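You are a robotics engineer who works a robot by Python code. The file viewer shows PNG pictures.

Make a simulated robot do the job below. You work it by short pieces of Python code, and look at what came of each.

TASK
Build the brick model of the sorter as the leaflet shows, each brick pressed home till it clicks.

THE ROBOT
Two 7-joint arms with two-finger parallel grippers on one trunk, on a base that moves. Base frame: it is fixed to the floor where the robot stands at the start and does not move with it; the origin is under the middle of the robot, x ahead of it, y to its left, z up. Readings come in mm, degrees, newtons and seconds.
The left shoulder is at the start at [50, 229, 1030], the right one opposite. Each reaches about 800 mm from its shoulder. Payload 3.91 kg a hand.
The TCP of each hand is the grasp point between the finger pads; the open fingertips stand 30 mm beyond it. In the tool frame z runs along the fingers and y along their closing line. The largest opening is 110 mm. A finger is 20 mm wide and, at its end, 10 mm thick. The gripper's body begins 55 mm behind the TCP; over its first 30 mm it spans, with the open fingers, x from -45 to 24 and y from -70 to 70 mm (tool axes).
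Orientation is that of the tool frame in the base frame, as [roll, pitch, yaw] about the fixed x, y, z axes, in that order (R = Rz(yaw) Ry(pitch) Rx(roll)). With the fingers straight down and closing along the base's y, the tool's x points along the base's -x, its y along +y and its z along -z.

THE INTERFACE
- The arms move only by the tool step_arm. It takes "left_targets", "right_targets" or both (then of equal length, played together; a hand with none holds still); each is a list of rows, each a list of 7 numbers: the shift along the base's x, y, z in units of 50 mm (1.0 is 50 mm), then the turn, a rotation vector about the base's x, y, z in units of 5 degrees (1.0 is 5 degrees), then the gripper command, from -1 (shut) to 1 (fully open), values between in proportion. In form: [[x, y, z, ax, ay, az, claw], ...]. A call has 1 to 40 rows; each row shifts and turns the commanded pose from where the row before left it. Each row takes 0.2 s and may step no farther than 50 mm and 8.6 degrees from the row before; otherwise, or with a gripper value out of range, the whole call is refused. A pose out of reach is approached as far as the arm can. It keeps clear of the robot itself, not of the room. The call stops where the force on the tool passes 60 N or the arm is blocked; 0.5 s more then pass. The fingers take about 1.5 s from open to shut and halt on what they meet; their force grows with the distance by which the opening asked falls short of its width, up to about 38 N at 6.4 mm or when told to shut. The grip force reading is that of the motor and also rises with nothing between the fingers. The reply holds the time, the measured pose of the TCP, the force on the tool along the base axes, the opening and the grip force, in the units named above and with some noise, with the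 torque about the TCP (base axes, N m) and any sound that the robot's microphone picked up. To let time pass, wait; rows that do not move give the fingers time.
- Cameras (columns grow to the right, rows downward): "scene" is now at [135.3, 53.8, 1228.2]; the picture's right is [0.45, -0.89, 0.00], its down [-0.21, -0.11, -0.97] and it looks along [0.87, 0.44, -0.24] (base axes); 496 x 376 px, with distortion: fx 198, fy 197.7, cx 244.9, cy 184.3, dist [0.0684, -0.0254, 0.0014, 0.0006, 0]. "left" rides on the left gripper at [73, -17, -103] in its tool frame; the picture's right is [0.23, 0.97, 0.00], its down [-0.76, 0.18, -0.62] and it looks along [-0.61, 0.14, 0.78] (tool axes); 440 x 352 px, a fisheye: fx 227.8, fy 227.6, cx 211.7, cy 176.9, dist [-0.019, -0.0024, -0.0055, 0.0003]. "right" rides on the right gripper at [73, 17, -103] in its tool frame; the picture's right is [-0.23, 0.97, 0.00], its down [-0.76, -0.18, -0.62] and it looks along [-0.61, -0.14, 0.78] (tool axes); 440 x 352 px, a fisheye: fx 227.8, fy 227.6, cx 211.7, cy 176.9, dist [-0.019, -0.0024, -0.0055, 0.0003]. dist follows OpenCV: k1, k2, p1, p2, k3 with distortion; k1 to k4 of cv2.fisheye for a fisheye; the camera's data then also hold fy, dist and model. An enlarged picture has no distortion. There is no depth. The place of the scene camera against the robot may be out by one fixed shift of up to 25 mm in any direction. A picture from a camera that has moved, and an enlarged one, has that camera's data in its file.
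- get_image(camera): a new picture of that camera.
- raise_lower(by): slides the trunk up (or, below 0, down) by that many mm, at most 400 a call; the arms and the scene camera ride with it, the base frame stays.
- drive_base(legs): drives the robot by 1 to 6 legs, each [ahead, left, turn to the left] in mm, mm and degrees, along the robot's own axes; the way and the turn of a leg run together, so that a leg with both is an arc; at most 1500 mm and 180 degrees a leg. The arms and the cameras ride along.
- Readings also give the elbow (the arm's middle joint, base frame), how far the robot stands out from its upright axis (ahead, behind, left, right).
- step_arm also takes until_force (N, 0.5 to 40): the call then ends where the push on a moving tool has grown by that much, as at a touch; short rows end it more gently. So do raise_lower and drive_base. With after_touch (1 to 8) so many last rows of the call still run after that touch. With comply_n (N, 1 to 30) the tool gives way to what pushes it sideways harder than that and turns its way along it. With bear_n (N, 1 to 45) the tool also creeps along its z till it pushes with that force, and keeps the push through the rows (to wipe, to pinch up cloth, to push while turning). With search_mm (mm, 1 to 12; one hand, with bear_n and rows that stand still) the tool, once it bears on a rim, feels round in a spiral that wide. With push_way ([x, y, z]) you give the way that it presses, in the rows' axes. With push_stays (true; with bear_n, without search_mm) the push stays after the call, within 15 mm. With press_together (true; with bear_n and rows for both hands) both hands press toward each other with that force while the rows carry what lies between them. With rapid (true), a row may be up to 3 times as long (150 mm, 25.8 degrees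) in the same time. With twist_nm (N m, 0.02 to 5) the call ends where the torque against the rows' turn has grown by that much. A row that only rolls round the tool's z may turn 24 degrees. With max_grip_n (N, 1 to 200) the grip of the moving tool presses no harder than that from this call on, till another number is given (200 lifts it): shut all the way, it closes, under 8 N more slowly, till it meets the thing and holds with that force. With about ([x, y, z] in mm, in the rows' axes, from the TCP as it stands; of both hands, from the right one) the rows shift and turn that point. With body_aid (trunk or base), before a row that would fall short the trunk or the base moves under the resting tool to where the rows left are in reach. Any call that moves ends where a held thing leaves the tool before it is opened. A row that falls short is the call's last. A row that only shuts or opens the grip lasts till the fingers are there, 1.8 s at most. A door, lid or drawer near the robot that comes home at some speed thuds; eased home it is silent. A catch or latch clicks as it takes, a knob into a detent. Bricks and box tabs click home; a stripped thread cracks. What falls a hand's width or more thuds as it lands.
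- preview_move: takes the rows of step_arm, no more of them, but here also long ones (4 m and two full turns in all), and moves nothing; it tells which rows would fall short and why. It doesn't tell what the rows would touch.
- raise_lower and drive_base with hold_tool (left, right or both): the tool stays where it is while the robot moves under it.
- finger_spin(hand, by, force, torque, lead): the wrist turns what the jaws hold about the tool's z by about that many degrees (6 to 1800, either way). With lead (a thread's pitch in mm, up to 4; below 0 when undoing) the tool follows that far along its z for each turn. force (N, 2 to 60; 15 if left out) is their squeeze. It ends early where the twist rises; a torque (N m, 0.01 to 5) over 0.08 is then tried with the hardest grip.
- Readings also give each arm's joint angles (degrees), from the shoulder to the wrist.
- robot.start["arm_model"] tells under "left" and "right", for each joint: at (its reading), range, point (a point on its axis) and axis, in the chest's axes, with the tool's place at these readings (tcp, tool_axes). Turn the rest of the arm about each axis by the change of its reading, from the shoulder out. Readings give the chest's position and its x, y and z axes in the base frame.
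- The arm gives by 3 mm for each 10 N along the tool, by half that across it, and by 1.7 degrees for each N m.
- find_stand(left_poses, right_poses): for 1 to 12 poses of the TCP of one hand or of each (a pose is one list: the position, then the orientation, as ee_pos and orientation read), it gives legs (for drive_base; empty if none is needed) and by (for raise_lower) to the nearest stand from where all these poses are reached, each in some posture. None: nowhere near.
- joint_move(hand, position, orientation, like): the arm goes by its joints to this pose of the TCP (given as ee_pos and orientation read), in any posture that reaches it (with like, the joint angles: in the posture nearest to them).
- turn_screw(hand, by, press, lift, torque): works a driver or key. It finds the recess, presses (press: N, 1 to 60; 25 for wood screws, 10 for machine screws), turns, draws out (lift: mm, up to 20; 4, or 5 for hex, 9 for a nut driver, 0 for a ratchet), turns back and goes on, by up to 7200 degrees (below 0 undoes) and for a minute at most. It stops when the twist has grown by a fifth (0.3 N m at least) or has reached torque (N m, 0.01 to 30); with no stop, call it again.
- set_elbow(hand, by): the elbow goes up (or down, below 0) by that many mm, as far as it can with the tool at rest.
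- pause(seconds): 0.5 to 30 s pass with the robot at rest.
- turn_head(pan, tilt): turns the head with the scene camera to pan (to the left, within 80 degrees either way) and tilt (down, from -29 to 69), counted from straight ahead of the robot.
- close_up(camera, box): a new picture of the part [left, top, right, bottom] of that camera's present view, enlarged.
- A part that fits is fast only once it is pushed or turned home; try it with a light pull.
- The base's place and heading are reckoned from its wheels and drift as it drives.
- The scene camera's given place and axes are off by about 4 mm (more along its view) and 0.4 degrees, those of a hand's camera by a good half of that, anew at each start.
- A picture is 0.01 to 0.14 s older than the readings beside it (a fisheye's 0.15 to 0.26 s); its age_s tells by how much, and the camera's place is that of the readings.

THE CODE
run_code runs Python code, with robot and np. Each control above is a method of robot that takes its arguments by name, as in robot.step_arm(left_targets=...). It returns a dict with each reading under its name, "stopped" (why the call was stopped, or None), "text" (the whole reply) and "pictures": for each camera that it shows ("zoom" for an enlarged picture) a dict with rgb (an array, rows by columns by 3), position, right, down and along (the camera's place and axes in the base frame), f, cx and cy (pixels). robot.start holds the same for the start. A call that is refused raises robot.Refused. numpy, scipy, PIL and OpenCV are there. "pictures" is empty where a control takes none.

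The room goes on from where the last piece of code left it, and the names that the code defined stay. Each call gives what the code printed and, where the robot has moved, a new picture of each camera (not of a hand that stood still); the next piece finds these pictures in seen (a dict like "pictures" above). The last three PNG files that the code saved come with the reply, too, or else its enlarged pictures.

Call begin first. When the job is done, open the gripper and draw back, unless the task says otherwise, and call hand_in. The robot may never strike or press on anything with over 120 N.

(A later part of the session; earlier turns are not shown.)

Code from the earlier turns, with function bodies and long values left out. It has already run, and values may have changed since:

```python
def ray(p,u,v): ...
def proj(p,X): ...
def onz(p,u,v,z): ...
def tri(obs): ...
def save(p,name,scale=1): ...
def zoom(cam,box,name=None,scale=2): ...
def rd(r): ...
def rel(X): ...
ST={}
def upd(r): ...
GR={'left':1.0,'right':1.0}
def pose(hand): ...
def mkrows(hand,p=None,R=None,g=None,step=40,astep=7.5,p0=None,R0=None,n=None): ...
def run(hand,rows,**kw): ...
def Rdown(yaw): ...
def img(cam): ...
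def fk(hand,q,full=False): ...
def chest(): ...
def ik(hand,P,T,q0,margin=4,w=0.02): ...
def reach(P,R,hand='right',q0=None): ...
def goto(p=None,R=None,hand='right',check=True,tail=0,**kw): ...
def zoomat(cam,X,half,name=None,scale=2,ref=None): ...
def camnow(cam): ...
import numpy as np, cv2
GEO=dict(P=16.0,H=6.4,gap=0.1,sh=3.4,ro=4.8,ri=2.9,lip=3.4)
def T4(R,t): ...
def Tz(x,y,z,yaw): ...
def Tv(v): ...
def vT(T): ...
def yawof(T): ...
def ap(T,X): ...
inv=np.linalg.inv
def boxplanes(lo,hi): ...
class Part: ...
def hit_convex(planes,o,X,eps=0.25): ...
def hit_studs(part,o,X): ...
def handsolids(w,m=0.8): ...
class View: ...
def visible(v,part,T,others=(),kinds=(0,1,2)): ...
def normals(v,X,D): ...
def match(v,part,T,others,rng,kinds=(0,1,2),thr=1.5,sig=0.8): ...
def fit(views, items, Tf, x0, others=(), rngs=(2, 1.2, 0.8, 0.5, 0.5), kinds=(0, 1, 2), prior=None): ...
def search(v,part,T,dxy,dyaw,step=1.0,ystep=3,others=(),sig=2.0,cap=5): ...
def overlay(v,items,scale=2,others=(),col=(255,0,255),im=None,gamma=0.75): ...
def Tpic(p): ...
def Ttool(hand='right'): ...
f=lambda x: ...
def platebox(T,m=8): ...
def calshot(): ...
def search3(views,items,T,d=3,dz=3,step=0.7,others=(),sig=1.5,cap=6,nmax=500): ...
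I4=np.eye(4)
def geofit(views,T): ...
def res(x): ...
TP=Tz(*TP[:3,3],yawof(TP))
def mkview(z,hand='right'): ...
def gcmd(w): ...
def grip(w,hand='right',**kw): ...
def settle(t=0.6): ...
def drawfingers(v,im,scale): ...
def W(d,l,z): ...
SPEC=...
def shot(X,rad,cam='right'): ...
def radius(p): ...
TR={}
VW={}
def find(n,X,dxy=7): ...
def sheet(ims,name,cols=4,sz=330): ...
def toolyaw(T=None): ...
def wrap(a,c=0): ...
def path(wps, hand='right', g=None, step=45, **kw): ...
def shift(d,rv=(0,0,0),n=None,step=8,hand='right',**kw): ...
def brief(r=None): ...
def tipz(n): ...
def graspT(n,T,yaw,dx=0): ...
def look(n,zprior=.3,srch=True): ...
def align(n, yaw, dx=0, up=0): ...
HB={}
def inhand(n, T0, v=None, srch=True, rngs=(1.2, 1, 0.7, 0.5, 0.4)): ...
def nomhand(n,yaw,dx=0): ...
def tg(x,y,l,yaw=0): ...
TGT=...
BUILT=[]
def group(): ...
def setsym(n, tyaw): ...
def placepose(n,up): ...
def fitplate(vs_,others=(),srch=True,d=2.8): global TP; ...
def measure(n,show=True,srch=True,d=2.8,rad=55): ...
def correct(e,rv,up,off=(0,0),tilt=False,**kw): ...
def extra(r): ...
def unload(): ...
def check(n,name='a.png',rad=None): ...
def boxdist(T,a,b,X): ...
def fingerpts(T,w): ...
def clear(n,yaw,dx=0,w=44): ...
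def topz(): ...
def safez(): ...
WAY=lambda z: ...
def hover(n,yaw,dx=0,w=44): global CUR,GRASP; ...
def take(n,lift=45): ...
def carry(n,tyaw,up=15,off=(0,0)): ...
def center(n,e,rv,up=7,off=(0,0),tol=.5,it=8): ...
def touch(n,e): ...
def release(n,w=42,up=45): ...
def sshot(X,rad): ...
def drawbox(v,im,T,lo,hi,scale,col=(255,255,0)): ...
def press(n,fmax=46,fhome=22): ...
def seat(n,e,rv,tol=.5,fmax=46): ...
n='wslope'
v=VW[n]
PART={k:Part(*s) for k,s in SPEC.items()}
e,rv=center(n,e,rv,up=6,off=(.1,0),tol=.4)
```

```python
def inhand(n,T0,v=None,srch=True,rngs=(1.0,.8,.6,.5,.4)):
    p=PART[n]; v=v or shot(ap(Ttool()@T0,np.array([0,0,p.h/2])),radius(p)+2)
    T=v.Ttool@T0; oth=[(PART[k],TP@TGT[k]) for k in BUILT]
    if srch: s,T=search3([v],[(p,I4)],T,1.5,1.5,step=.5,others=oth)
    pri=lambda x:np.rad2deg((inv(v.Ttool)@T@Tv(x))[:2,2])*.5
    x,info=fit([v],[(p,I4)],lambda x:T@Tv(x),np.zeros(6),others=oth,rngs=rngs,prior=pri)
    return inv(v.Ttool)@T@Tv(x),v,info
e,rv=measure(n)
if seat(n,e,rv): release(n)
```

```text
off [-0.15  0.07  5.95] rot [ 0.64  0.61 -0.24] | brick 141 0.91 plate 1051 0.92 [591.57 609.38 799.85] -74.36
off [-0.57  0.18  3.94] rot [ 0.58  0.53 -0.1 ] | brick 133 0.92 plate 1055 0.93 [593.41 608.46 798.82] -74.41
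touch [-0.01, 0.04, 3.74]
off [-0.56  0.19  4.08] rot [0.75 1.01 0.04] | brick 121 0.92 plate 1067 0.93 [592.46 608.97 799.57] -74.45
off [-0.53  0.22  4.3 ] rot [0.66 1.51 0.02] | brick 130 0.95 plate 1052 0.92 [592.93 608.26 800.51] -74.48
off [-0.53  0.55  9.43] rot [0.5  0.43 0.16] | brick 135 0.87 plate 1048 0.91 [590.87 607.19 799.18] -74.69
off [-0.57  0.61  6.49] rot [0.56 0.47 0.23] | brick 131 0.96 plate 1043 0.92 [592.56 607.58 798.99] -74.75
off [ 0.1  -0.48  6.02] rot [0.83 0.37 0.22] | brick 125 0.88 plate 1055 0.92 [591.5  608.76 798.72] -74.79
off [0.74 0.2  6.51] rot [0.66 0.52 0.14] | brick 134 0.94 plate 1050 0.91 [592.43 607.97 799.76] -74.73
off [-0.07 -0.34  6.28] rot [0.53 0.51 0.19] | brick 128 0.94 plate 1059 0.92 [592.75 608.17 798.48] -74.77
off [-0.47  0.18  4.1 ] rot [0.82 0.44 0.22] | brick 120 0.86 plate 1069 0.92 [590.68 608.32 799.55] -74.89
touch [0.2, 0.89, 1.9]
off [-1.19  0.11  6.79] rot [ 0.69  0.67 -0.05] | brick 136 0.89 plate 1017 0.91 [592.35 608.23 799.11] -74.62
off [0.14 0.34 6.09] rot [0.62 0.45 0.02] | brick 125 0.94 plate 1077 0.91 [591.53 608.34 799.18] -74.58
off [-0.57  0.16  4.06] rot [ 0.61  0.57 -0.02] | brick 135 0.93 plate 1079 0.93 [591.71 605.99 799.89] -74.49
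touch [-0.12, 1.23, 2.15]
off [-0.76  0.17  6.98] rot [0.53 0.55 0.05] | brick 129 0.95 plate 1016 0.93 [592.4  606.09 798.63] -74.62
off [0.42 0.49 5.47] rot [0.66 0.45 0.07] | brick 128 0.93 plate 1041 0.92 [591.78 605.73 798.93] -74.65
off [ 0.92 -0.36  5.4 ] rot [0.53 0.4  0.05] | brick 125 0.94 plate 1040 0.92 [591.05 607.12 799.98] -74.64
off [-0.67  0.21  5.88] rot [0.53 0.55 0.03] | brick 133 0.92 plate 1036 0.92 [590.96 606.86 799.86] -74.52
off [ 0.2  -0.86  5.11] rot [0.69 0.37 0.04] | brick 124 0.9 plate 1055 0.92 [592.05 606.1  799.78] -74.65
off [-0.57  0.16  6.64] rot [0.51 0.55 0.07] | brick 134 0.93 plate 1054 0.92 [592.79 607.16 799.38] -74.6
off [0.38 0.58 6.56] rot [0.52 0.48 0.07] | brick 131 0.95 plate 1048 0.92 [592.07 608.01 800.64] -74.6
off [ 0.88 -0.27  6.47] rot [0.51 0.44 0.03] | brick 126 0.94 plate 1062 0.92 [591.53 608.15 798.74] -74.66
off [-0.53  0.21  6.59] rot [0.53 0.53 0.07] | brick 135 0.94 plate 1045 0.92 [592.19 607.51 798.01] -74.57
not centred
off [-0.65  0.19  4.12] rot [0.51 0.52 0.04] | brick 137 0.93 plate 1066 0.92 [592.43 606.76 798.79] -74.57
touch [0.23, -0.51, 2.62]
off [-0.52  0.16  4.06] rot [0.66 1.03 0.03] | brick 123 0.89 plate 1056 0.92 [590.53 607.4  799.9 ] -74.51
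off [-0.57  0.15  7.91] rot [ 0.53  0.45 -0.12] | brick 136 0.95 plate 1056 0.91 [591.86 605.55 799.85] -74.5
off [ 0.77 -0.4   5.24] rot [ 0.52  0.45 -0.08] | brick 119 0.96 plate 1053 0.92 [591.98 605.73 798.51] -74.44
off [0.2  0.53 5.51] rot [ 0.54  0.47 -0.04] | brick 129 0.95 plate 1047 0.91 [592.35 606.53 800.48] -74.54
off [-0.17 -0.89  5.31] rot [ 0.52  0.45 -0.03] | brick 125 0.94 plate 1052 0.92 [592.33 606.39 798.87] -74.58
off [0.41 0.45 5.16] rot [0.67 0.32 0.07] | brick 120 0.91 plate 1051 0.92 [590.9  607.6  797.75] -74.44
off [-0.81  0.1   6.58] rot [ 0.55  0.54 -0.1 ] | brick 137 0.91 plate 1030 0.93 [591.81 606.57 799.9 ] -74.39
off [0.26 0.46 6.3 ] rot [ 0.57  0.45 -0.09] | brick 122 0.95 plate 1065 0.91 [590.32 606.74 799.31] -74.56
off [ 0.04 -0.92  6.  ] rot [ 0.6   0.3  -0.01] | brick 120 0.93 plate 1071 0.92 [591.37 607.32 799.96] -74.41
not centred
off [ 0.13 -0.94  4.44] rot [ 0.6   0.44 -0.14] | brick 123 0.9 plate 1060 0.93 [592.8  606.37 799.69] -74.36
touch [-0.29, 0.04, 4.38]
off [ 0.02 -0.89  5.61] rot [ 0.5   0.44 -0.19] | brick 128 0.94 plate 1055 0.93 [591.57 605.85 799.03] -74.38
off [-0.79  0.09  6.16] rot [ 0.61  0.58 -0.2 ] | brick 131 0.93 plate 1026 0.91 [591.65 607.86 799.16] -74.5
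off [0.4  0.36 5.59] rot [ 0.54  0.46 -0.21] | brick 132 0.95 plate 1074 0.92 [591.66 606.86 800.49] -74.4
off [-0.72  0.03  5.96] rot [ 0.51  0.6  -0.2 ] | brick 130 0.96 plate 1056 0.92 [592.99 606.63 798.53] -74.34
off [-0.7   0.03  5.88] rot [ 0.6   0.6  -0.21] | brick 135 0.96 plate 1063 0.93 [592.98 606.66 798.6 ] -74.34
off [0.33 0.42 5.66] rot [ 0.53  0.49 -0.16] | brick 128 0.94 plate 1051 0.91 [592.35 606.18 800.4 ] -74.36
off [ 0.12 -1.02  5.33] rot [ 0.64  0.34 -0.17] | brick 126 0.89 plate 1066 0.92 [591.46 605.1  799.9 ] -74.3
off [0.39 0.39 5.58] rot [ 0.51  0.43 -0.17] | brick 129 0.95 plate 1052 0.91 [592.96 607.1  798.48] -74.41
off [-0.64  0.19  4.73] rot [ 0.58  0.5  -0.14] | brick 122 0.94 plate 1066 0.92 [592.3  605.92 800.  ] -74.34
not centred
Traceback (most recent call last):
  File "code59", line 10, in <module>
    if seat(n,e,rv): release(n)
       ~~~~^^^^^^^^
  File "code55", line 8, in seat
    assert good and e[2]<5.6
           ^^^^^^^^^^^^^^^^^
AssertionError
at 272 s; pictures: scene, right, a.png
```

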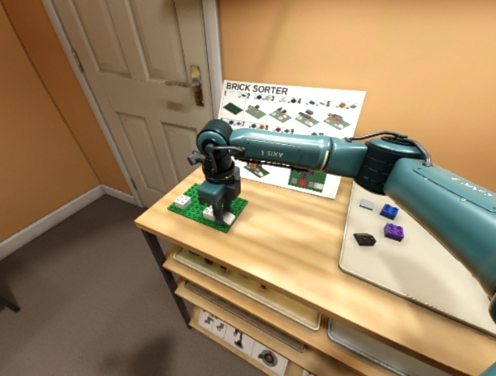

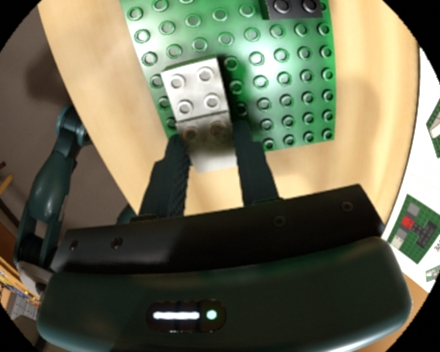

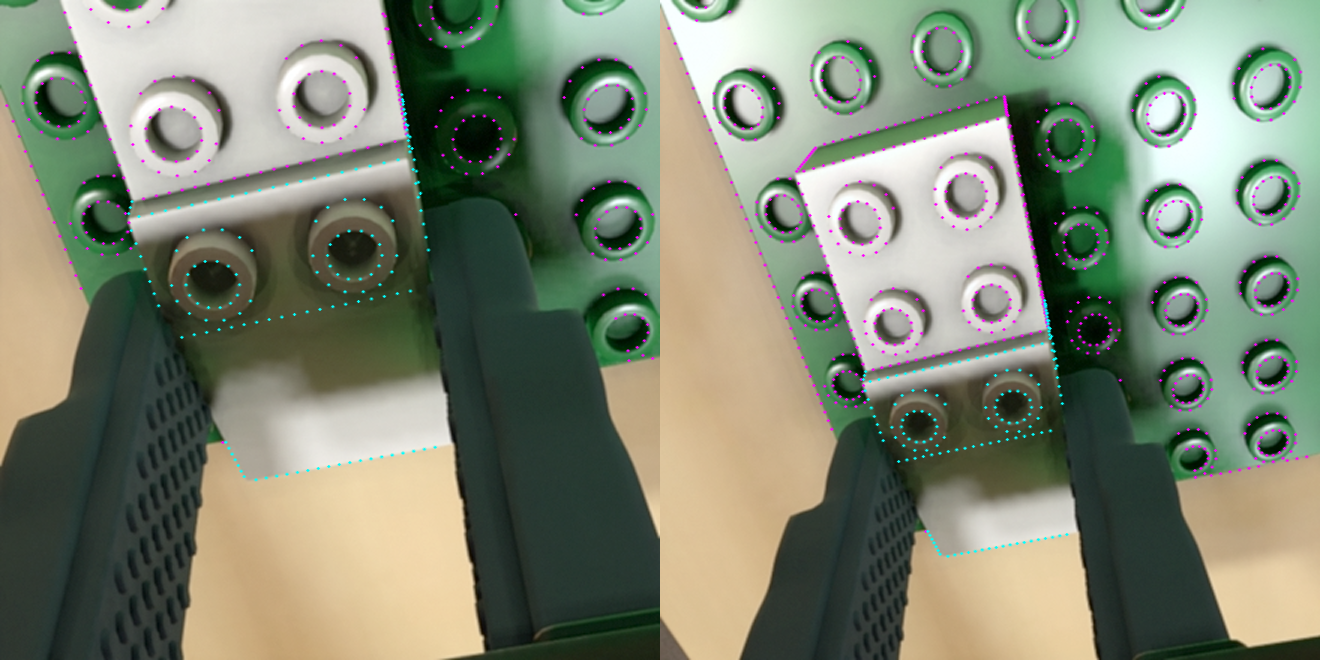

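```python
import io,contextlib
def quiet(f,*a,**k):
    with contextlib.redirect_stdout(io.StringIO()): return f(*a,**k)
def pshift(d,**kw): return shift(TP[:3,:3]@np.array(d,float),**kw)
pshift([2,0,1]); pshift([0,0,24]); settle()
e0,rv=quiet(measure,n); print(e0); cum=np.zeros(3)
for d in [(.4,0,0)]*7+[(-.4,0,0)]*7+[(0,.4,0)]*6+[(0,-.4,0)]*6:
    pshift(d); cum+=d; settle(); e,rv=quiet(measure,n,show=False); print(cum,e-e0,e-e0-cum,ST['right_joint angles'],ST['chest position'])
```

```text
[ 2.88 -0.47 29.72]
[0.4 0.  0. ] [ 0.06 -0.13 -0.22] [-0.34 -0.13 -0.22] [79.6, 28.0, -78.5, 91.2, -99.3, 96.9, 17.5] [254.2, 148.1, 1077.6]
[0.8 0.  0. ] [ 0.06 -0.06 -0.17] [-0.74 -0.06 -0.17] [79.6, 28.0, -78.5, 91.2, -99.3, 96.9, 17.5] [254.2, 148.1, 1077.6]
[1.2 0.  0. ] [ 1.    0.4  -0.22] [-0.2   0.4  -0.22] [79.6, 28.2, -78.5, 91.4, -99.3, 96.9, 17.5] [254.2, 148.1, 1077.6]
[1.6 0.  0. ] [ 1.46 -0.55 -0.23] [-0.14 -0.55 -0.23] [79.5, 28.2, -78.5, 91.6, -99.3, 96.9, 17.7] [254.2, 148.1, 1077.6]
[2. 0. 0.] [ 1.49 -0.5  -1.41] [-0.51 -0.5  -1.41] [79.4, 28.2, -78.6, 91.6, -99.4, 96.8, 17.6] [254.2, 148.1, 1077.6]
[2.4 0.  0. ] [ 1.03  0.46 -0.32] [-1.37  0.46 -0.32] [79.6, 28.2, -78.5, 91.4, -99.3, 96.8, 17.5] [254.2, 148.1, 1077.6]
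[2.8 0.  0. ] [ 2.45 -0.01 -0.48] [-0.35 -0.01 -0.48] [79.5, 28.4, -78.5, 91.8, -99.3, 96.9, 17.6] [254.2, 148.1, 1077.6]
[2.4 0.  0. ] [ 2.37 -0.1  -0.36] [-0.03 -0.1  -0.36] [79.5, 28.4, -78.5, 91.8, -99.3, 96.9, 17.6] [254.2, 148.1, 1077.6]
[2. 0. 0.] [ 1.92  0.76 -0.42] [-0.08  0.76 -0.42] [79.5, 28.3, -78.5, 91.5, -99.3, 96.8, 17.4] [254.2, 148.1, 1077.6]
[1.6 0.  0. ] [ 0.9   0.29 -0.28] [-0.7   0.29 -0.28] [79.6, 28.1, -78.5, 91.4, -99.3, 96.8, 17.5] [254.2, 148.1, 1077.6]
[1.2 0.  0. ] [ 0.96  0.37 -0.33] [-0.24  0.37 -0.33] [79.6, 28.2, -78.5, 91.4, -99.3, 96.8, 17.5] [254.2, 148.1, 1077.6]
[0.8 0.  0. ] [-0.46  0.81 -0.22] [-1.26  0.81 -0.22] [79.6, 27.9, -78.5, 91.0, -99.3, 96.8, 17.3] [254.2, 148.1, 1077.6]
[0.4 0.  0. ] [-0.42  0.9  -0.31] [-0.82  0.9  -0.31] [79.6, 27.9, -78.5, 91.0, -99.3, 96.8, 17.3] [254.2, 148.1, 1077.6]
[0. 0. 0.] [-0.36  0.88 -0.33] [-0.36  0.88 -0.33] [79.6, 27.9, -78.5, 91.0, -99.3, 96.8, 17.3] [254.2, 148.1, 1077.6]
[0.  0.4 0. ] [-0.45  0.83 -0.31] [-0.45  0.43 -0.31] [79.6, 27.9, -78.5, 91.0, -99.3, 96.8, 17.3] [254.2, 148.1, 1077.6]
[0.  0.8 0. ] [-0.38  0.85 -0.32] [-0.38  0.05 -0.32] [79.6, 27.9, -78.5, 91.0, -99.3, 96.8, 17.3] [254.2, 148.1, 1077.6]
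[0.  1.2 0. ] [-0.95  2.3  -0.46] [-0.95  1.1  -0.46] [79.6, 27.9, -78.5, 90.6, -99.3, 96.8, 17.0] [254.2, 148.1, 1077.6]
[0.  1.6 0. ] [-0.94  2.24 -0.43] [-0.94  0.64 -0.43] [79.6, 27.9, -78.5, 90.6, -99.3, 96.8, 17.0] [254.2, 148.1, 1077.6]
[0. 2. 0.] [0.02 2.77 0.59] [0.02 0.77 0.59] [79.7, 28.1, -78.4, 90.8, -99.3, 96.9, 17.0] [254.2, 148.1, 1077.6]
[0.  2.4 0. ] [-0.53  3.61 -0.47] [-0.53  1.21 -0.47] [79.6, 28.0, -78.5, 90.6, -99.3, 96.8, 16.8] [254.2, 148.1, 1077.6]
[0. 2. 0.] [-0.01  2.64 -0.46] [-0.01  0.64 -0.46] [79.6, 28.1, -78.5, 90.8, -99.3, 96.8, 17.0] [254.2, 148.1, 1077.6]
[0.  1.6 0. ] [-0.12  2.7  -0.33] [-0.12  1.1  -0.33] [79.6, 28.1, -78.5, 90.8, -99.3, 96.8, 17.0] [254.2, 148.1, 1077.6]
[0.  1.2 0. ] [-0.68  1.83 -0.57] [-0.68  0.63 -0.57] [79.6, 27.9, -78.5, 90.8, -99.4, 96.8, 17.1] [254.2, 148.2, 1077.6]
[0.  0.8 0. ] [-0.31  0.77 -0.51] [-0.31 -0.03 -0.51] [79.6, 28.0, -78.5, 91.0, -99.3, 96.8, 17.3] [254.2, 148.1, 1077.6]
[0.  0.4 0. ] [-0.25  0.84 -0.61] [-0.25  0.44 -0.61] [79.6, 28.0, -78.5, 91.0, -99.3, 96.8, 17.3] [254.2, 148.1, 1077.6]
[0. 0. 0.] [ 0.04 -0.13 -0.49] [ 0.04 -0.13 -0.49] [79.5, 28.0, -78.5, 91.2, -99.3, 96.8, 17.5] [254.2, 148.1, 1077.6]
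at 300 s; pictures: scene, right, a.png
```

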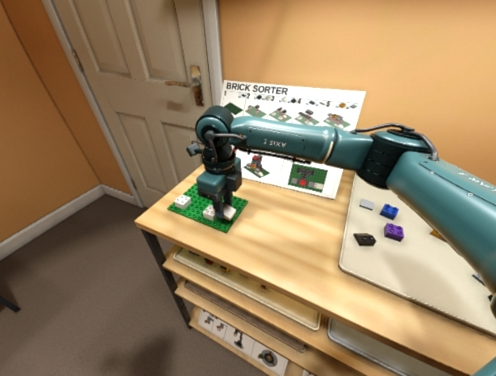

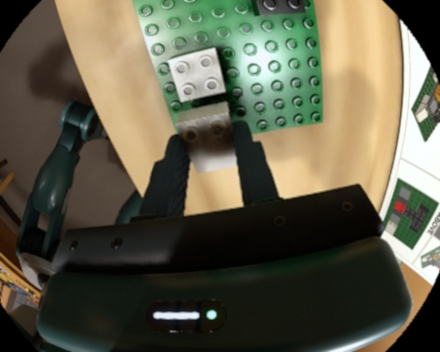

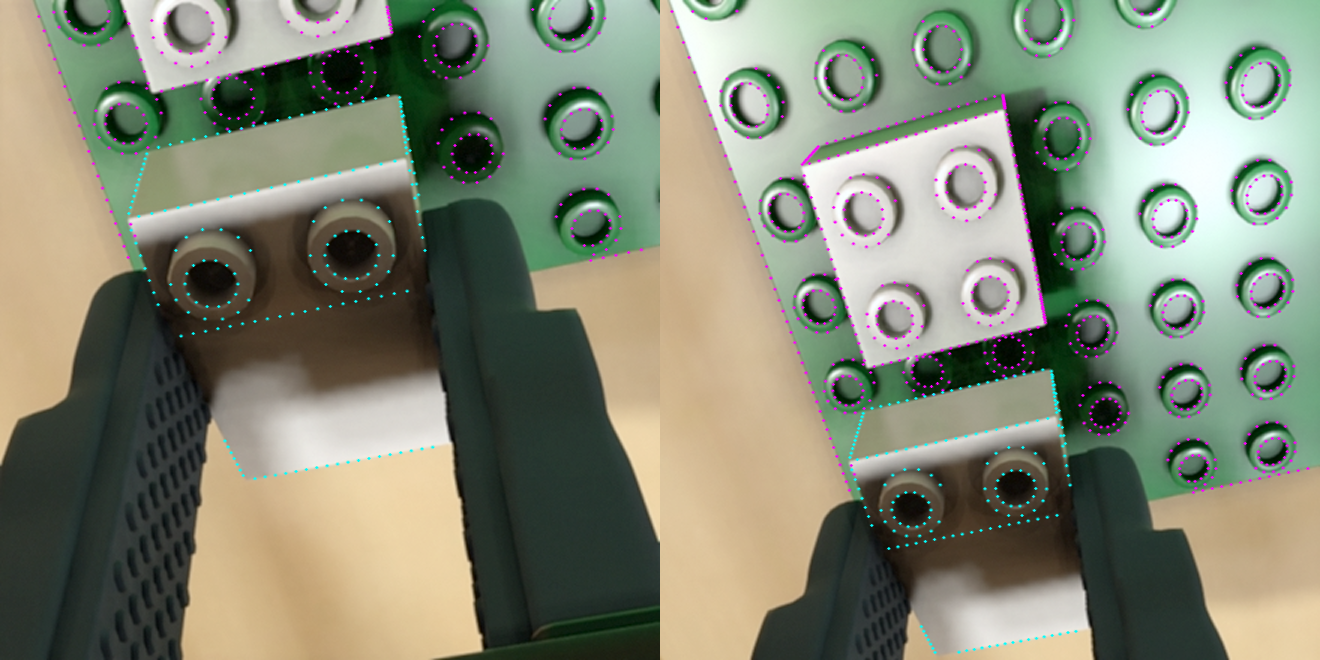

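```python
correct(e,rv,7,(1.2,0),until_force=5); settle(); e,rv=measure(n)
correct(e,rv*0,5.6,(.4,0)); settle(); e,rv=measure(n)
e,rv=touch(n,e)
def feel(F=25,mm=2):
    r=run('right',[[0,0,0,0,0,0,GR['right']]]*3,bear_n=F,search_mm=mm); print('search',extra(r),ST['t'],ST['right_contact_force']); return r
r=feel(); r=settle(); print(extra(r),ST['right_mean force']); e,rv=measure(n,d=4.2)
```

```text
off [-0.7   0.09  8.15] rot [ 0.51  0.5  -0.17] | brick 135 0.92 plate 1036 0.92 [591.16 605.31 799.39] -74.43
off [0.31 0.51 5.83] rot [ 0.45  0.48 -0.11] | brick 131 0.92 plate 1047 0.92 [591.62 606.92 799.08] -74.36
off [1.15 0.99 4.94] rot [ 0.47  0.59 -0.11] | brick 132 0.94 plate 1067 0.91 [591.41 606.96 799.8 ] -74.36
touch [0.22, -0.84, 4.52]
search ['the right tool went since the first touch: [-1.4, -1.6, -0.1]'] 321.5 [2.7, -1.6, 10.7]
[] [3.27, -1.35, 9.76]
off [ 5.67 -0.64  4.6 ] rot [ 0.31  0.62 -1.85] | brick 139 0.93 plate 1045 0.9 [590.59 609.41 799.36] -73.72
at 322 s; pictures: scene, right, a.png
```

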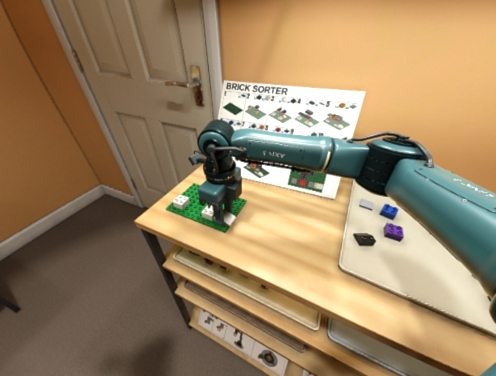

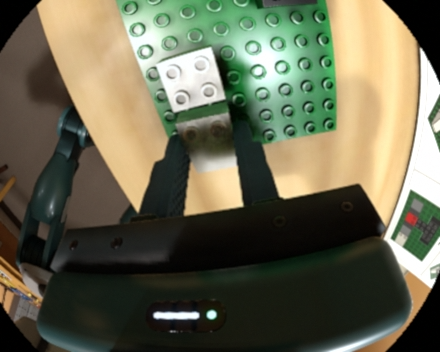

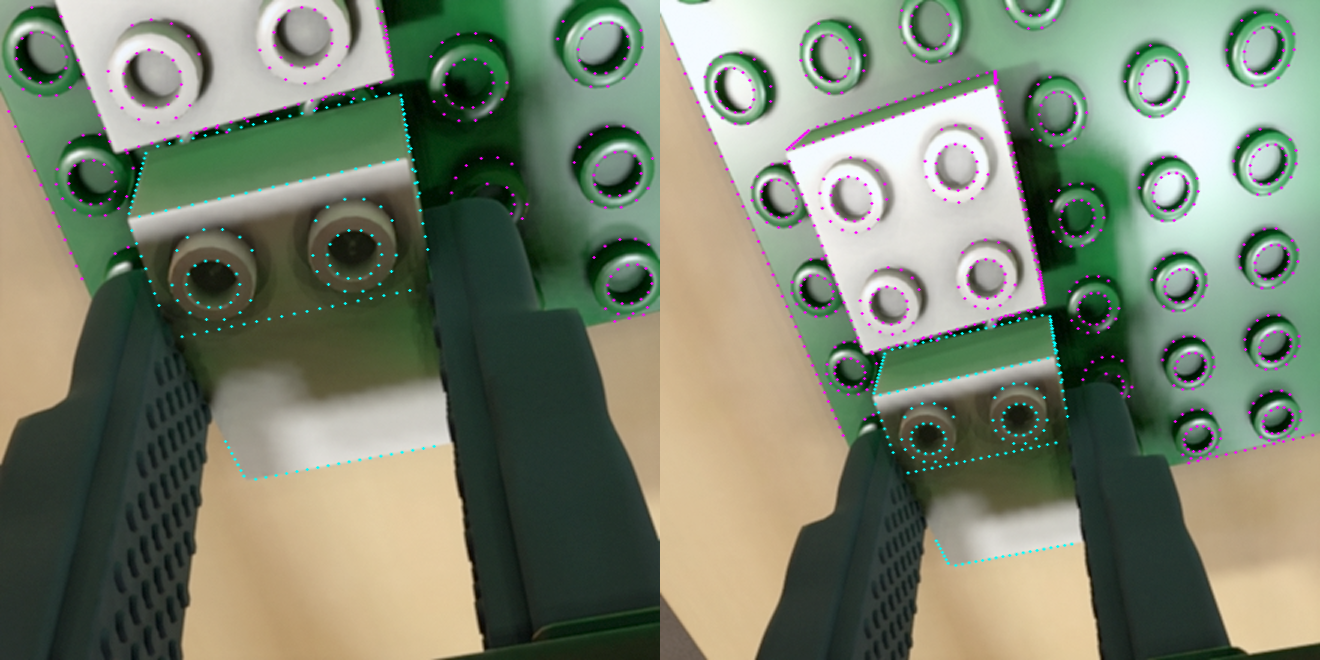

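```python
unload(); pshift([0,0,3]); settle(); e,rv=measure(n)
correct(e,rv,6,(.3,0)); settle(); e,rv=measure(n)
e,rv=center(n,e,rv,up=6,off=(0,0),tol=.7,it=4)
e,rv=touch(n,e)
for i in range(6):
    if np.hypot(*e[:2])<.65: break
    fz=ST['right_mean force'][2]
    pshift([-e[0]*.9,-e[1]*.9,np.clip((fz-2.5)*.3,-.7,1)]); settle(); e,rv=measure(n); print(ST['right_mean force'])
```

```text
unloaded [1.06, 0.62, 3.59] [578.4, 527.1, 847.4]
off [ 6.27 -1.99  5.44] rot [ 0.16  0.04 -0.61] | brick 158 0.88 plate 1071 0.91 [589.   609.9  798.84] -73.72
off [-0.62 -0.01  7.51] rot [ 0.24  0.5  -0.18] | brick 133 0.92 plate 1046 0.92 [590.66 609.86 799.57] -73.62
off [-0.51  0.18  3.94] rot [ 0.11  0.27 -0.03] | brick 119 0.92 plate 1069 0.9 [589.68 608.91 798.38] -73.65
touch [-0.55, -0.83, 3.01]
at 327 s; pictures: scene, right, a.png
```

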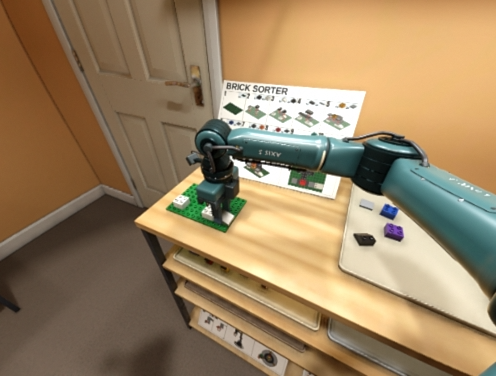

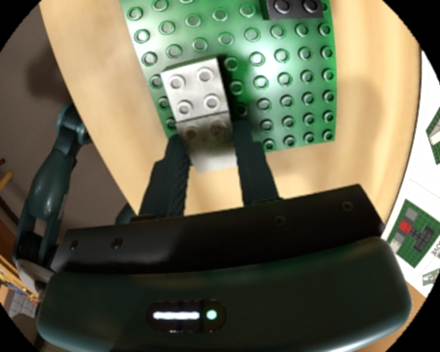

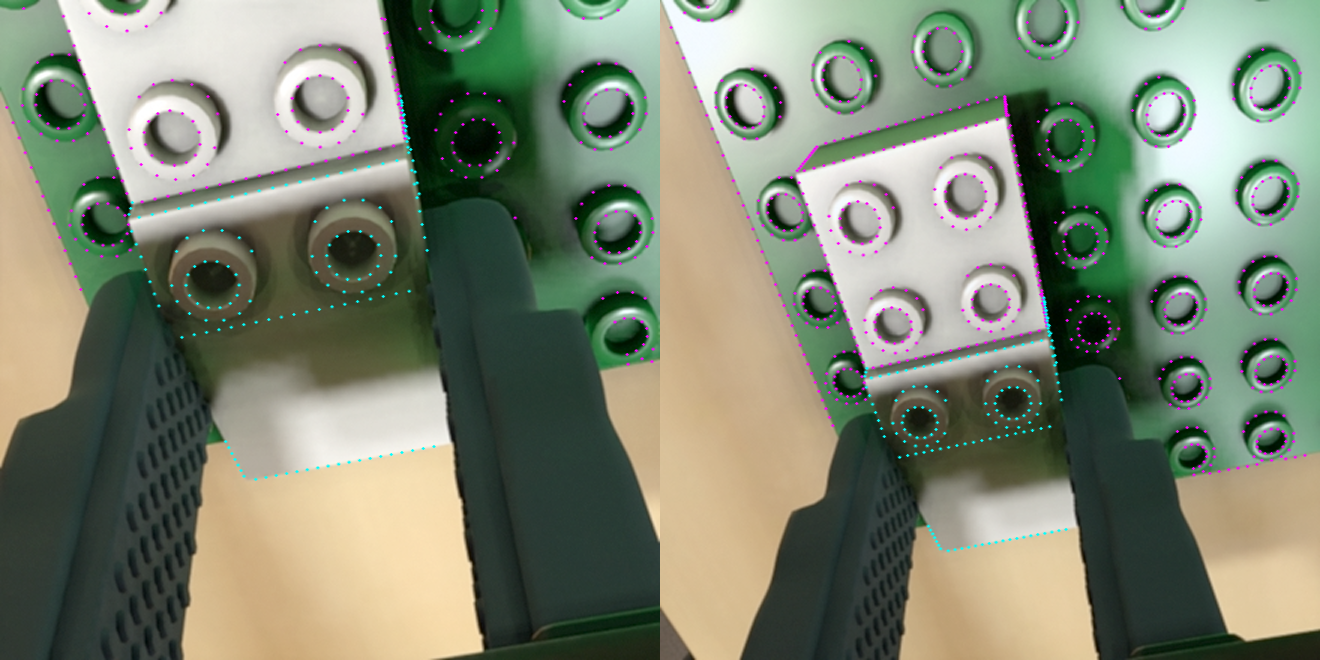

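```python
ok=press(n,40); unload(); e,rv=measure(n,d=5.5)
```

```text
press [8, 11, 17, 17, ['heard: click'], 23] click [] [1.57, -4.28, 23.07] [-0.18, 0.04, 0.0]
unloaded [-0.42, 1.32, 3.47] [577.5, 533.7, 843.1]
off [-1.24  0.34  1.45] rot [0.17 0.39 0.25] | brick 129 0.88 plate 1011 0.91 [590.38 609.26 798.81] -73.71
at 336 s; pictures: scene, right, a.png
```

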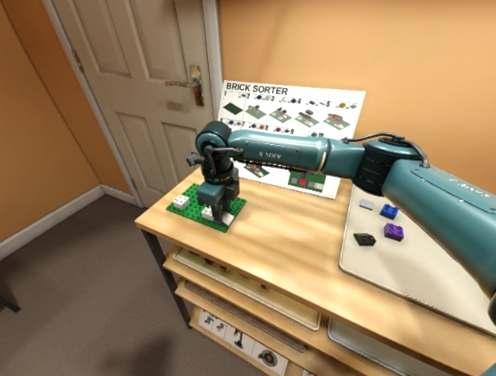

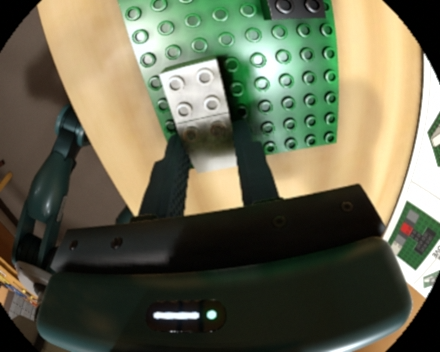

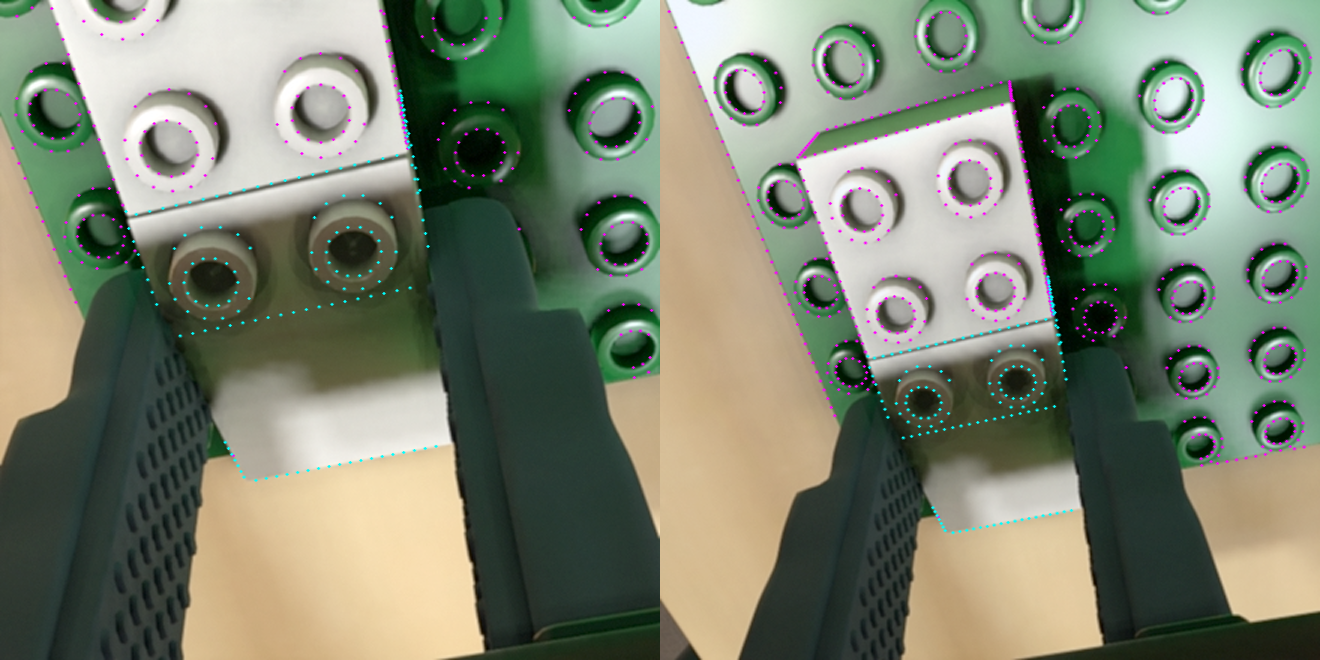

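```python
release(n)
def side(X,rad=45,name='c.png',scale=2):
    v=sshot(ap(TP,np.array(X,float)),rad); save(overlay(v,[],scale,gamma=.7),name); return v
path([([600,500,960],-60)]); settle(); v=side([20,-32,15],80)
```

```text
released []
check wslope [ 0.05  0.01 -0.27 -0.1 ] {'n': 169, 'inl': 0.86, 'med': 0.11} plate [590.08 609.13 799.86] -73.69 {'n': 2243, 'inl': 0.86, 'med': 0.112}
at 340 s; pictures: scene, right, a.png, c.png
```

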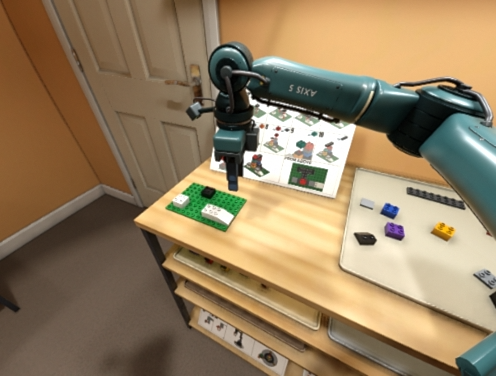

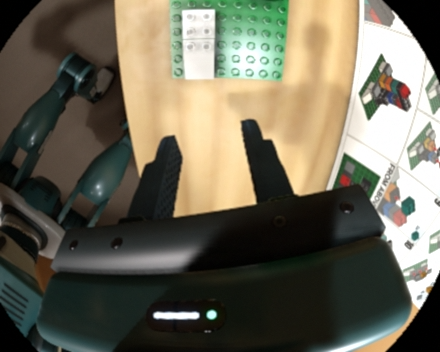

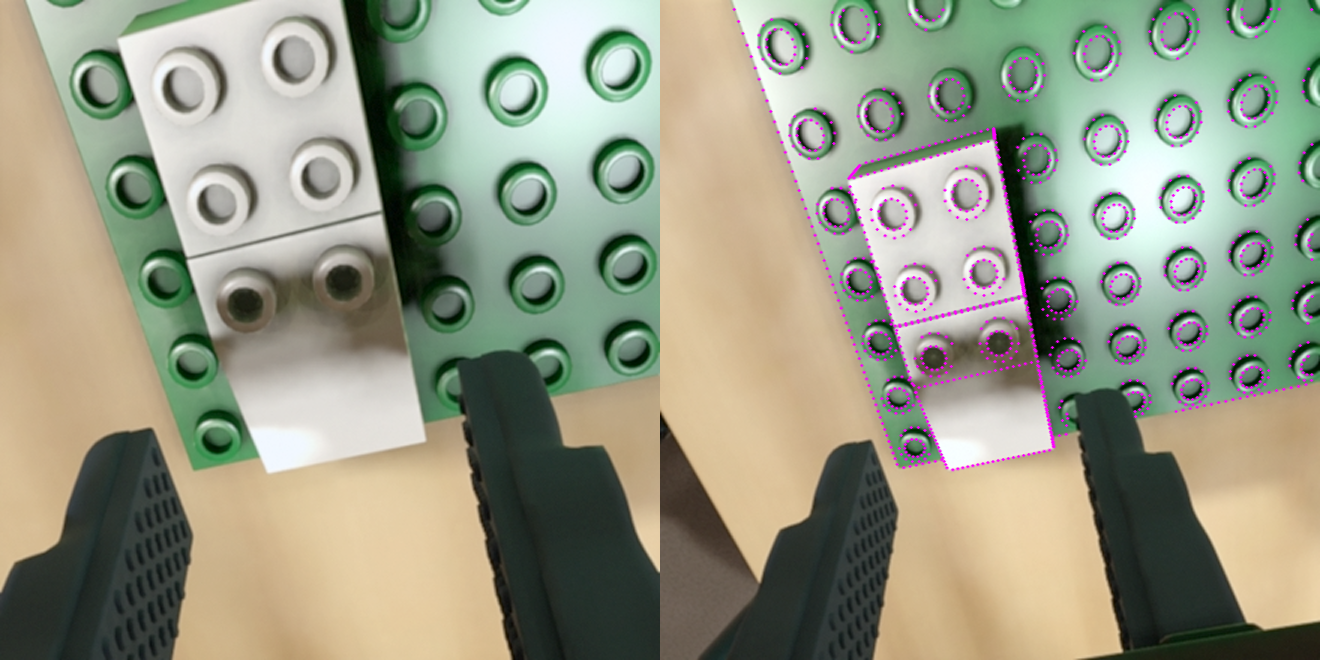

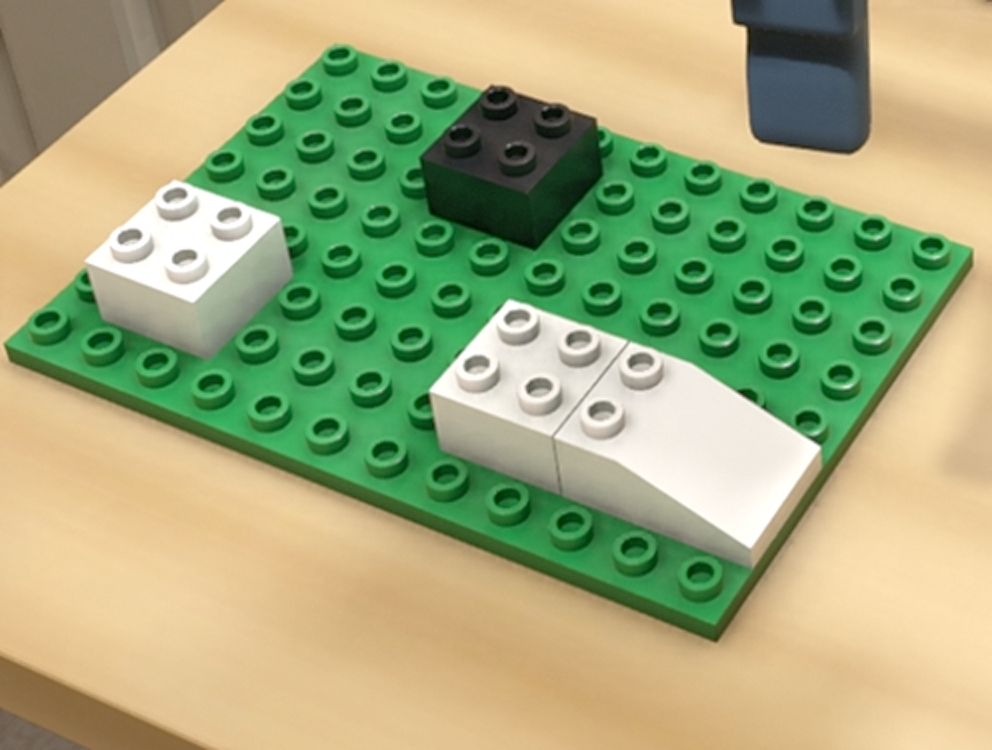

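```python
path([(W(530,-240,910),-5)]); settle()
find('bslopeA',TR['bslopeA'][:3,3],9); n='bslopeA'; v=VW[n]
for lip in (5,6.4,7.3,8):
    GEO['lip']=lip; p=Part(*SPEC[n]); x,info=fit([v],[(p,I4)],lambda x:TR[n]@Tz(*x),np.zeros(4),rngs=(1.2,1,.7,.5)); print(lip,x,info)
GEO['lip']=7.3
save(np.hstack([overlay(v,[],1.5,gamma=.55),overlay(v,[(PART[n],TR[n])],1.5,gamma=.55)]),'a.png')
```

```text
bslopeA 2.24 [758.98 240.85 801.76] 42.9 {'n': 163, 'inl': 0.96, 'med': 0.057}
5 [-0.09  0.12  0.59 -0.85] {'n': 157, 'inl': 0.9, 'med': 0.072}
6.4 [-0.08  0.12  0.5  -0.54] {'n': 161, 'inl': 0.93, 'med': 0.048}
7.3 [-0.02  0.02  0.04  0.03] {'n': 162, 'inl': 0.97, 'med': 0.051}
8 [ 0.02 -0.05 -0.28  0.19] {'n': 162, 'inl': 0.99, 'med': 0.083}
at 342 s; pictures: scene, right, a.png
```

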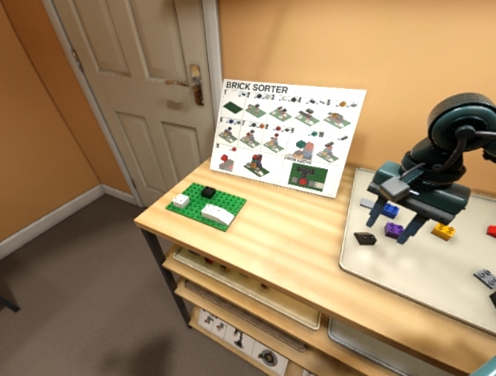

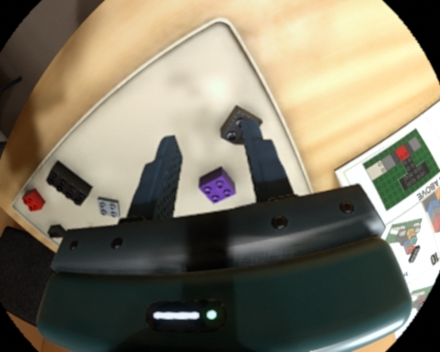

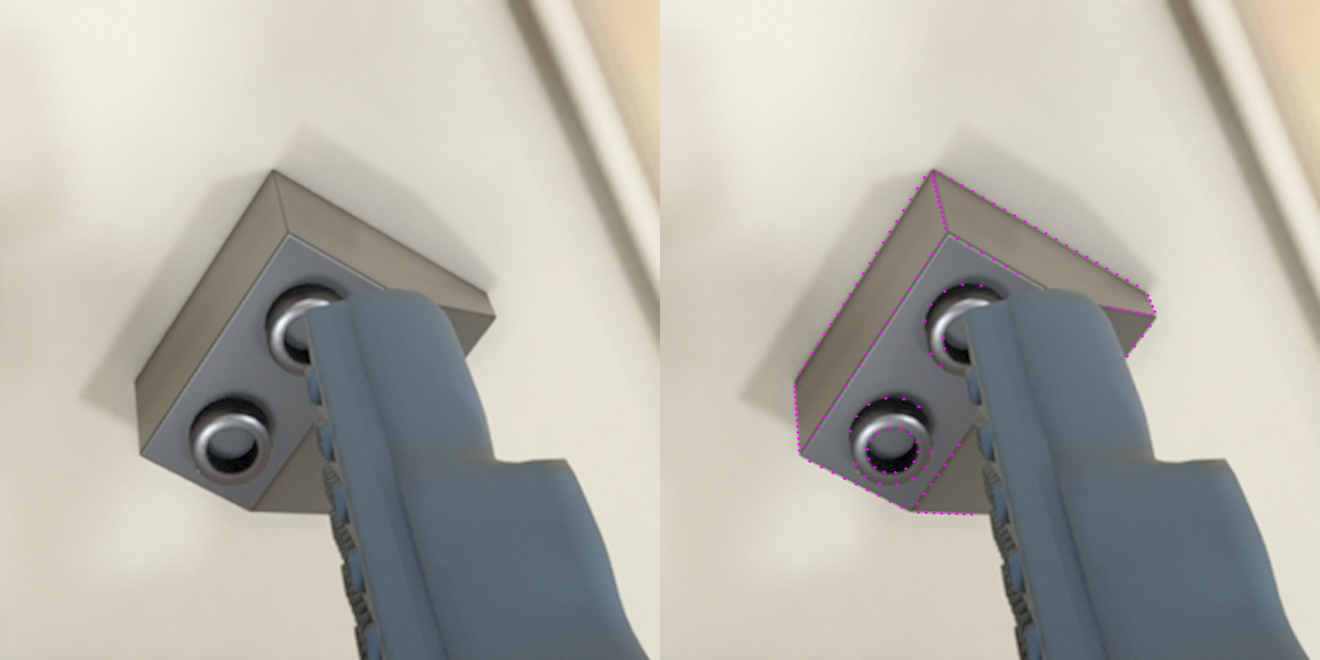

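```python
HB0={}
def inhand(n,T0,v=None,srch=True,rngs=(1.0,.8,.6,.5,.4)):
    p=PART[n]; v=v or shot(ap(Ttool()@T0,np.array([0,0,p.h/2])),radius(p)+2)
    T=v.Ttool@T0; oth=[(PART[k],TP@TGT[k]) for k in BUILT]
    if srch and n not in HB0: s,T=search3([v],[(p,I4)],T,1.5,1.5,step=.5,others=oth)
    rayd=np.array([-73,-17,130.]); rayd/=np.linalg.norm(rayd)
    def pri(x):
        H=inv(v.Ttool)@T@Tv(x); r=list(np.rad2deg(H[:2,2])*.5)
        if n in HB0: r+=[(H[:3,3]-HB0[n][:3,3])@rayd*.15]*30
        return np.array(r)
    x,info=fit([v],[(p,I4)],lambda x:T@Tv(x),np.zeros(6),others=oth,rngs=rngs,prior=pri)
    H=inv(v.Ttool)@T@Tv(x)
    if n not in HB0: HB0[n]=H
    return H,v,info
def land(n,e,rv,tol=.6,it=7):
    e,rv=touch(n,e)
    for i in range(it):
        fz=ST['right_mean force'][2]
        if (np.hypot(*e[:2])<tol or (e[2]<3.6 and np.hypot(*e[:2])<1)) and fz>1: return True,e,rv
        assert np.abs(e[:2]).max()<4
        g=0 if np.hypot(*e[:2])<tol else .85
        pshift([-e[0]*g,-e[1]*g,np.clip((fz-2.5)*.3,-.8,1)]); settle(); e,rv=measure(n); print('   ',ST['right_mean force'])
    return False,e,rv
def seat(n,e,rv,fmax=40):
    good,e,rv=land(n,e,rv)
    assert good and e[2]<5.6
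    ok=press(n,fmax); unload(); e,rv=measure(n,d=5.5 if not ok else 2.8)
    return ok and e[2]<1.5
n='bslopeA'; hover(n,-137,dx=-1); take(n); e,rv=carry(n,-73.7,up=28,off=(-2.5,0))
correct(e,rv,7,(-1.5,0),until_force=5); settle(); e,rv=measure(n); print(ST['right_mean force'])
e,rv=center(n,e,rv,up=6,off=(-.1,0),tol=.7,it=3); print(ST['right_mean force'])
```

```text
(-137, np.float64(22.1), 'purple', np.float64(8.5), 'ik', np.float64(0.0), array([123.,  51.]))
look bslopeA [758.54 238.87 801.76] 42.3 {'n': 204, 'inl': 0.93, 'med': 0.085}
hover err [-2.94  2.07  1.86] [-0.11 -0.15 -1.2 ]
look bslopeA [758.86 239.49 802.9 ] 42.3 {'n': 199, 'inl': 0.94, 'med': 0.061}
  down err [-0.73  0.07 -3.06] [ 0.01 -0.05  0.38] [-0.16, 0.07, -0.33]
look bslopeA [758.6  239.93 802.87] 42.3 {'n': 199, 'inl': 0.95, 'med': 0.051}
  down err [ 0.64 -0.07  0.47] [-0.05 -0.11 -0.11] [0.14, 0.04, -0.37]
  grip 30.4 38.2 [-0.18, -0.16, -0.09] []
  lifted 30.4 [0.11, -0.03, -0.01] []
  in hand [ 1.41 -0.04 36.73] [-0.05  0.04 -0.19  0.34 -1.19 -0.23] {'n': 115, 'inl': 0.94, 'med': 0.05}
off [-3.48  0.67 27.49] rot [0.31 0.21 0.35] | brick 129 0.86 plate 946 0.89 [589.2  609.98 799.91] -73.84
off [-0.63 -0.36  6.73] rot [ 0.16  0.11 -0.18] | brick 129 0.95 plate 1003 0.87 [589.82 610.51 799.23] -73.63
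[-0.18, 0.01, -0.07]
[-0.18, 0.01, -0.07]
at 361 s; pictures: scene, right, b.png, a.png
```

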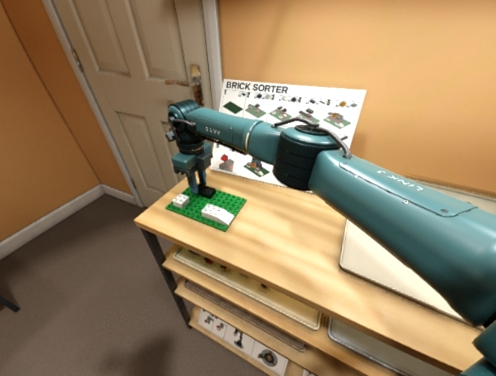

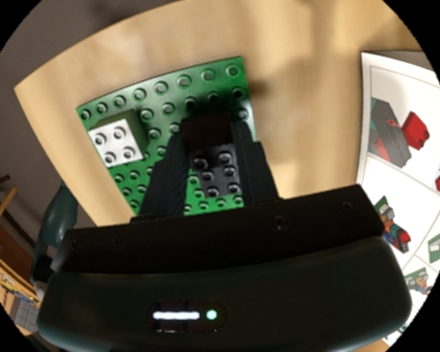

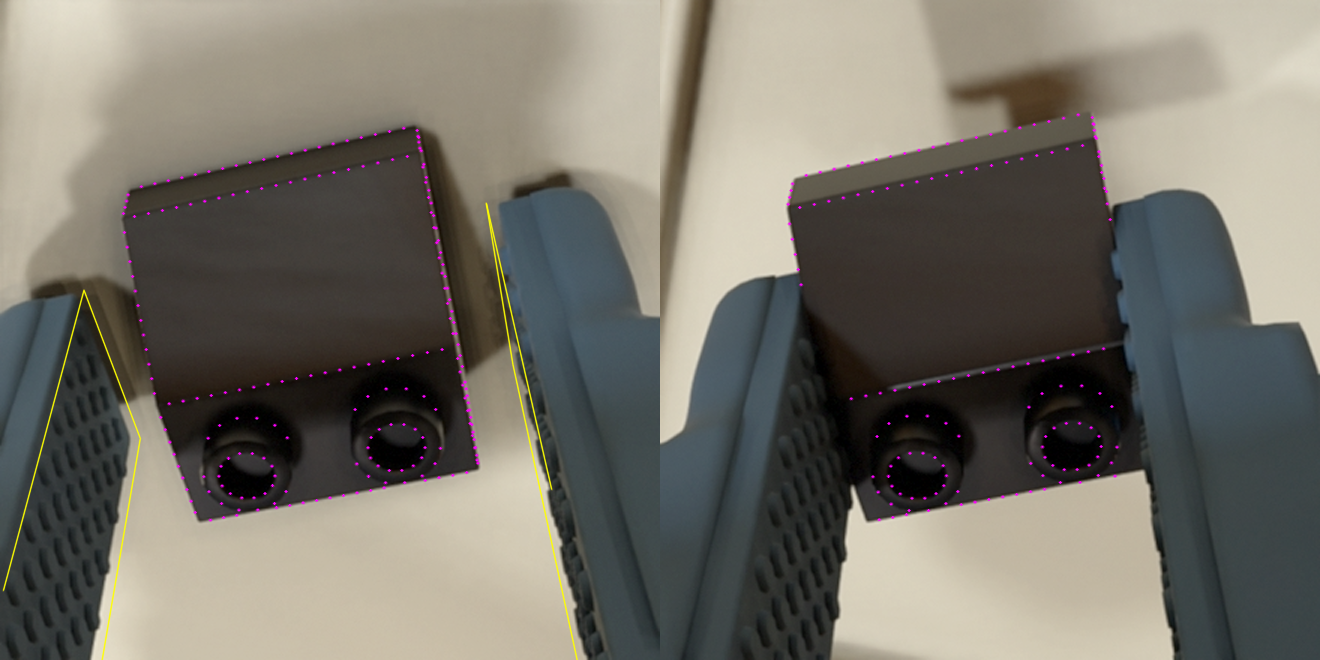

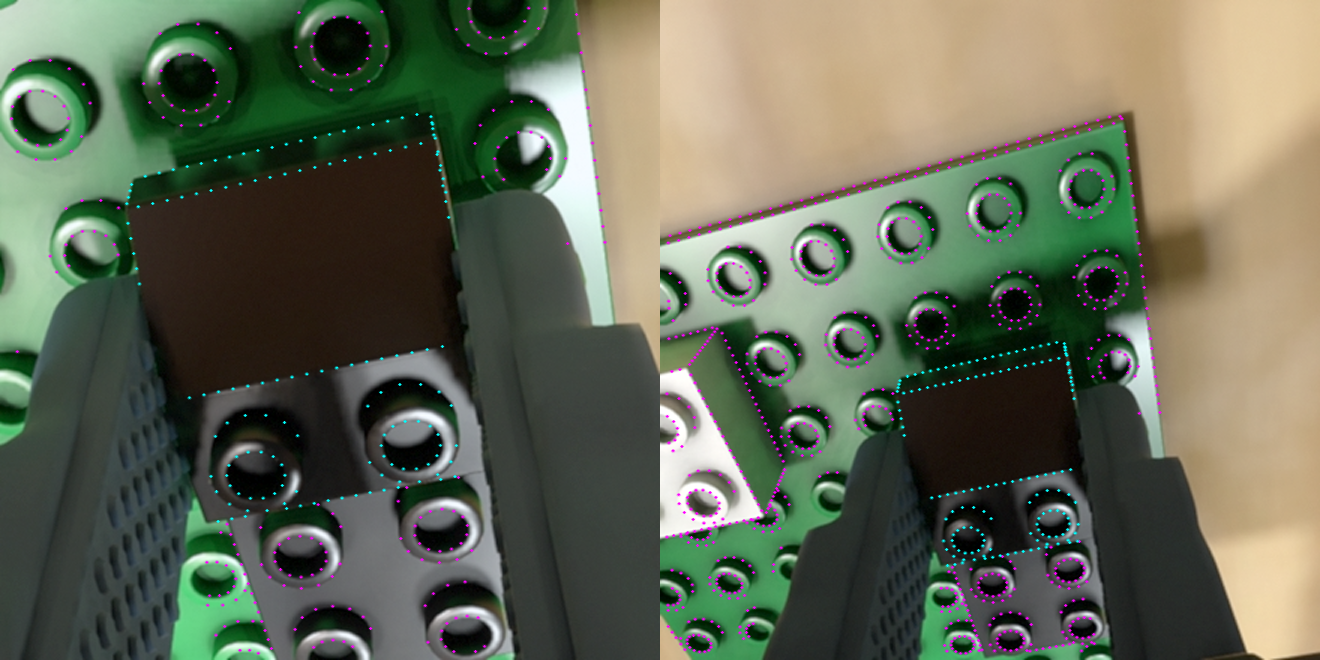

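```python
GEO['lip']=6.4
for k in('bslopeA','bslopeB','rslope'): PART[k]=Part(*SPEC[k])
del HB0[n]; e,rv=measure(n); print(HB[n][:3,3])
if seat(n,e,rv): release(n)
```

```text
off [-1.14  0.04  7.56] rot [1.17 0.07 0.7 ] | brick 136 0.93 plate 981 0.88 [589.83 610.5  799.26] -73.64
[ 1.9   0.38 35.73]
off [-1.27 -0.12  4.11] rot [ 0.32  0.12 -0.48] | brick 134 0.96 plate 960 0.88 [589.39 609.66 800.94] -73.62
touch [-0.4, 0.43, 1.95]
off [0.16 0.13 3.37] rot [ 0.19  0.05 -0.43] | brick 126 0.93 plate 1019 0.89 [590.14 610.12 799.04] -73.84
    [-0.22, 0.25, 0.84]
off [0.24 0.11 3.35] rot [ 0.13 -0.18 -0.42] | brick 128 0.91 plate 967 0.88 [590.24 610.09 799.11] -73.85
    [-0.11, 0.28, 1.96]
press [7, 12, 13, ['heard: click'], 18, 23] click [] [1.73, -2.93, 22.5] [-0.28, 0.07, 0.04]
unloaded [-0.07, 0.72, 2.04] [607.7, 662.8, 842.7]
off [ 0.04  0.12 -0.16] rot [ 0.32  0.27 -0.28] | brick 119 0.92 plate 972 0.9 [588.6  610.04 798.98] -73.9
released []
check bslopeA [-0.39 -0.01 -0.65  0.12] {'n': 168, 'inl': 0.9, 'med': 0.102} plate [589.84 609.75 799.47] -73.81 {'n': 2729, 'inl': 0.81, 'med': 0.135}
at 378 s; pictures: scene, right, a.png
```

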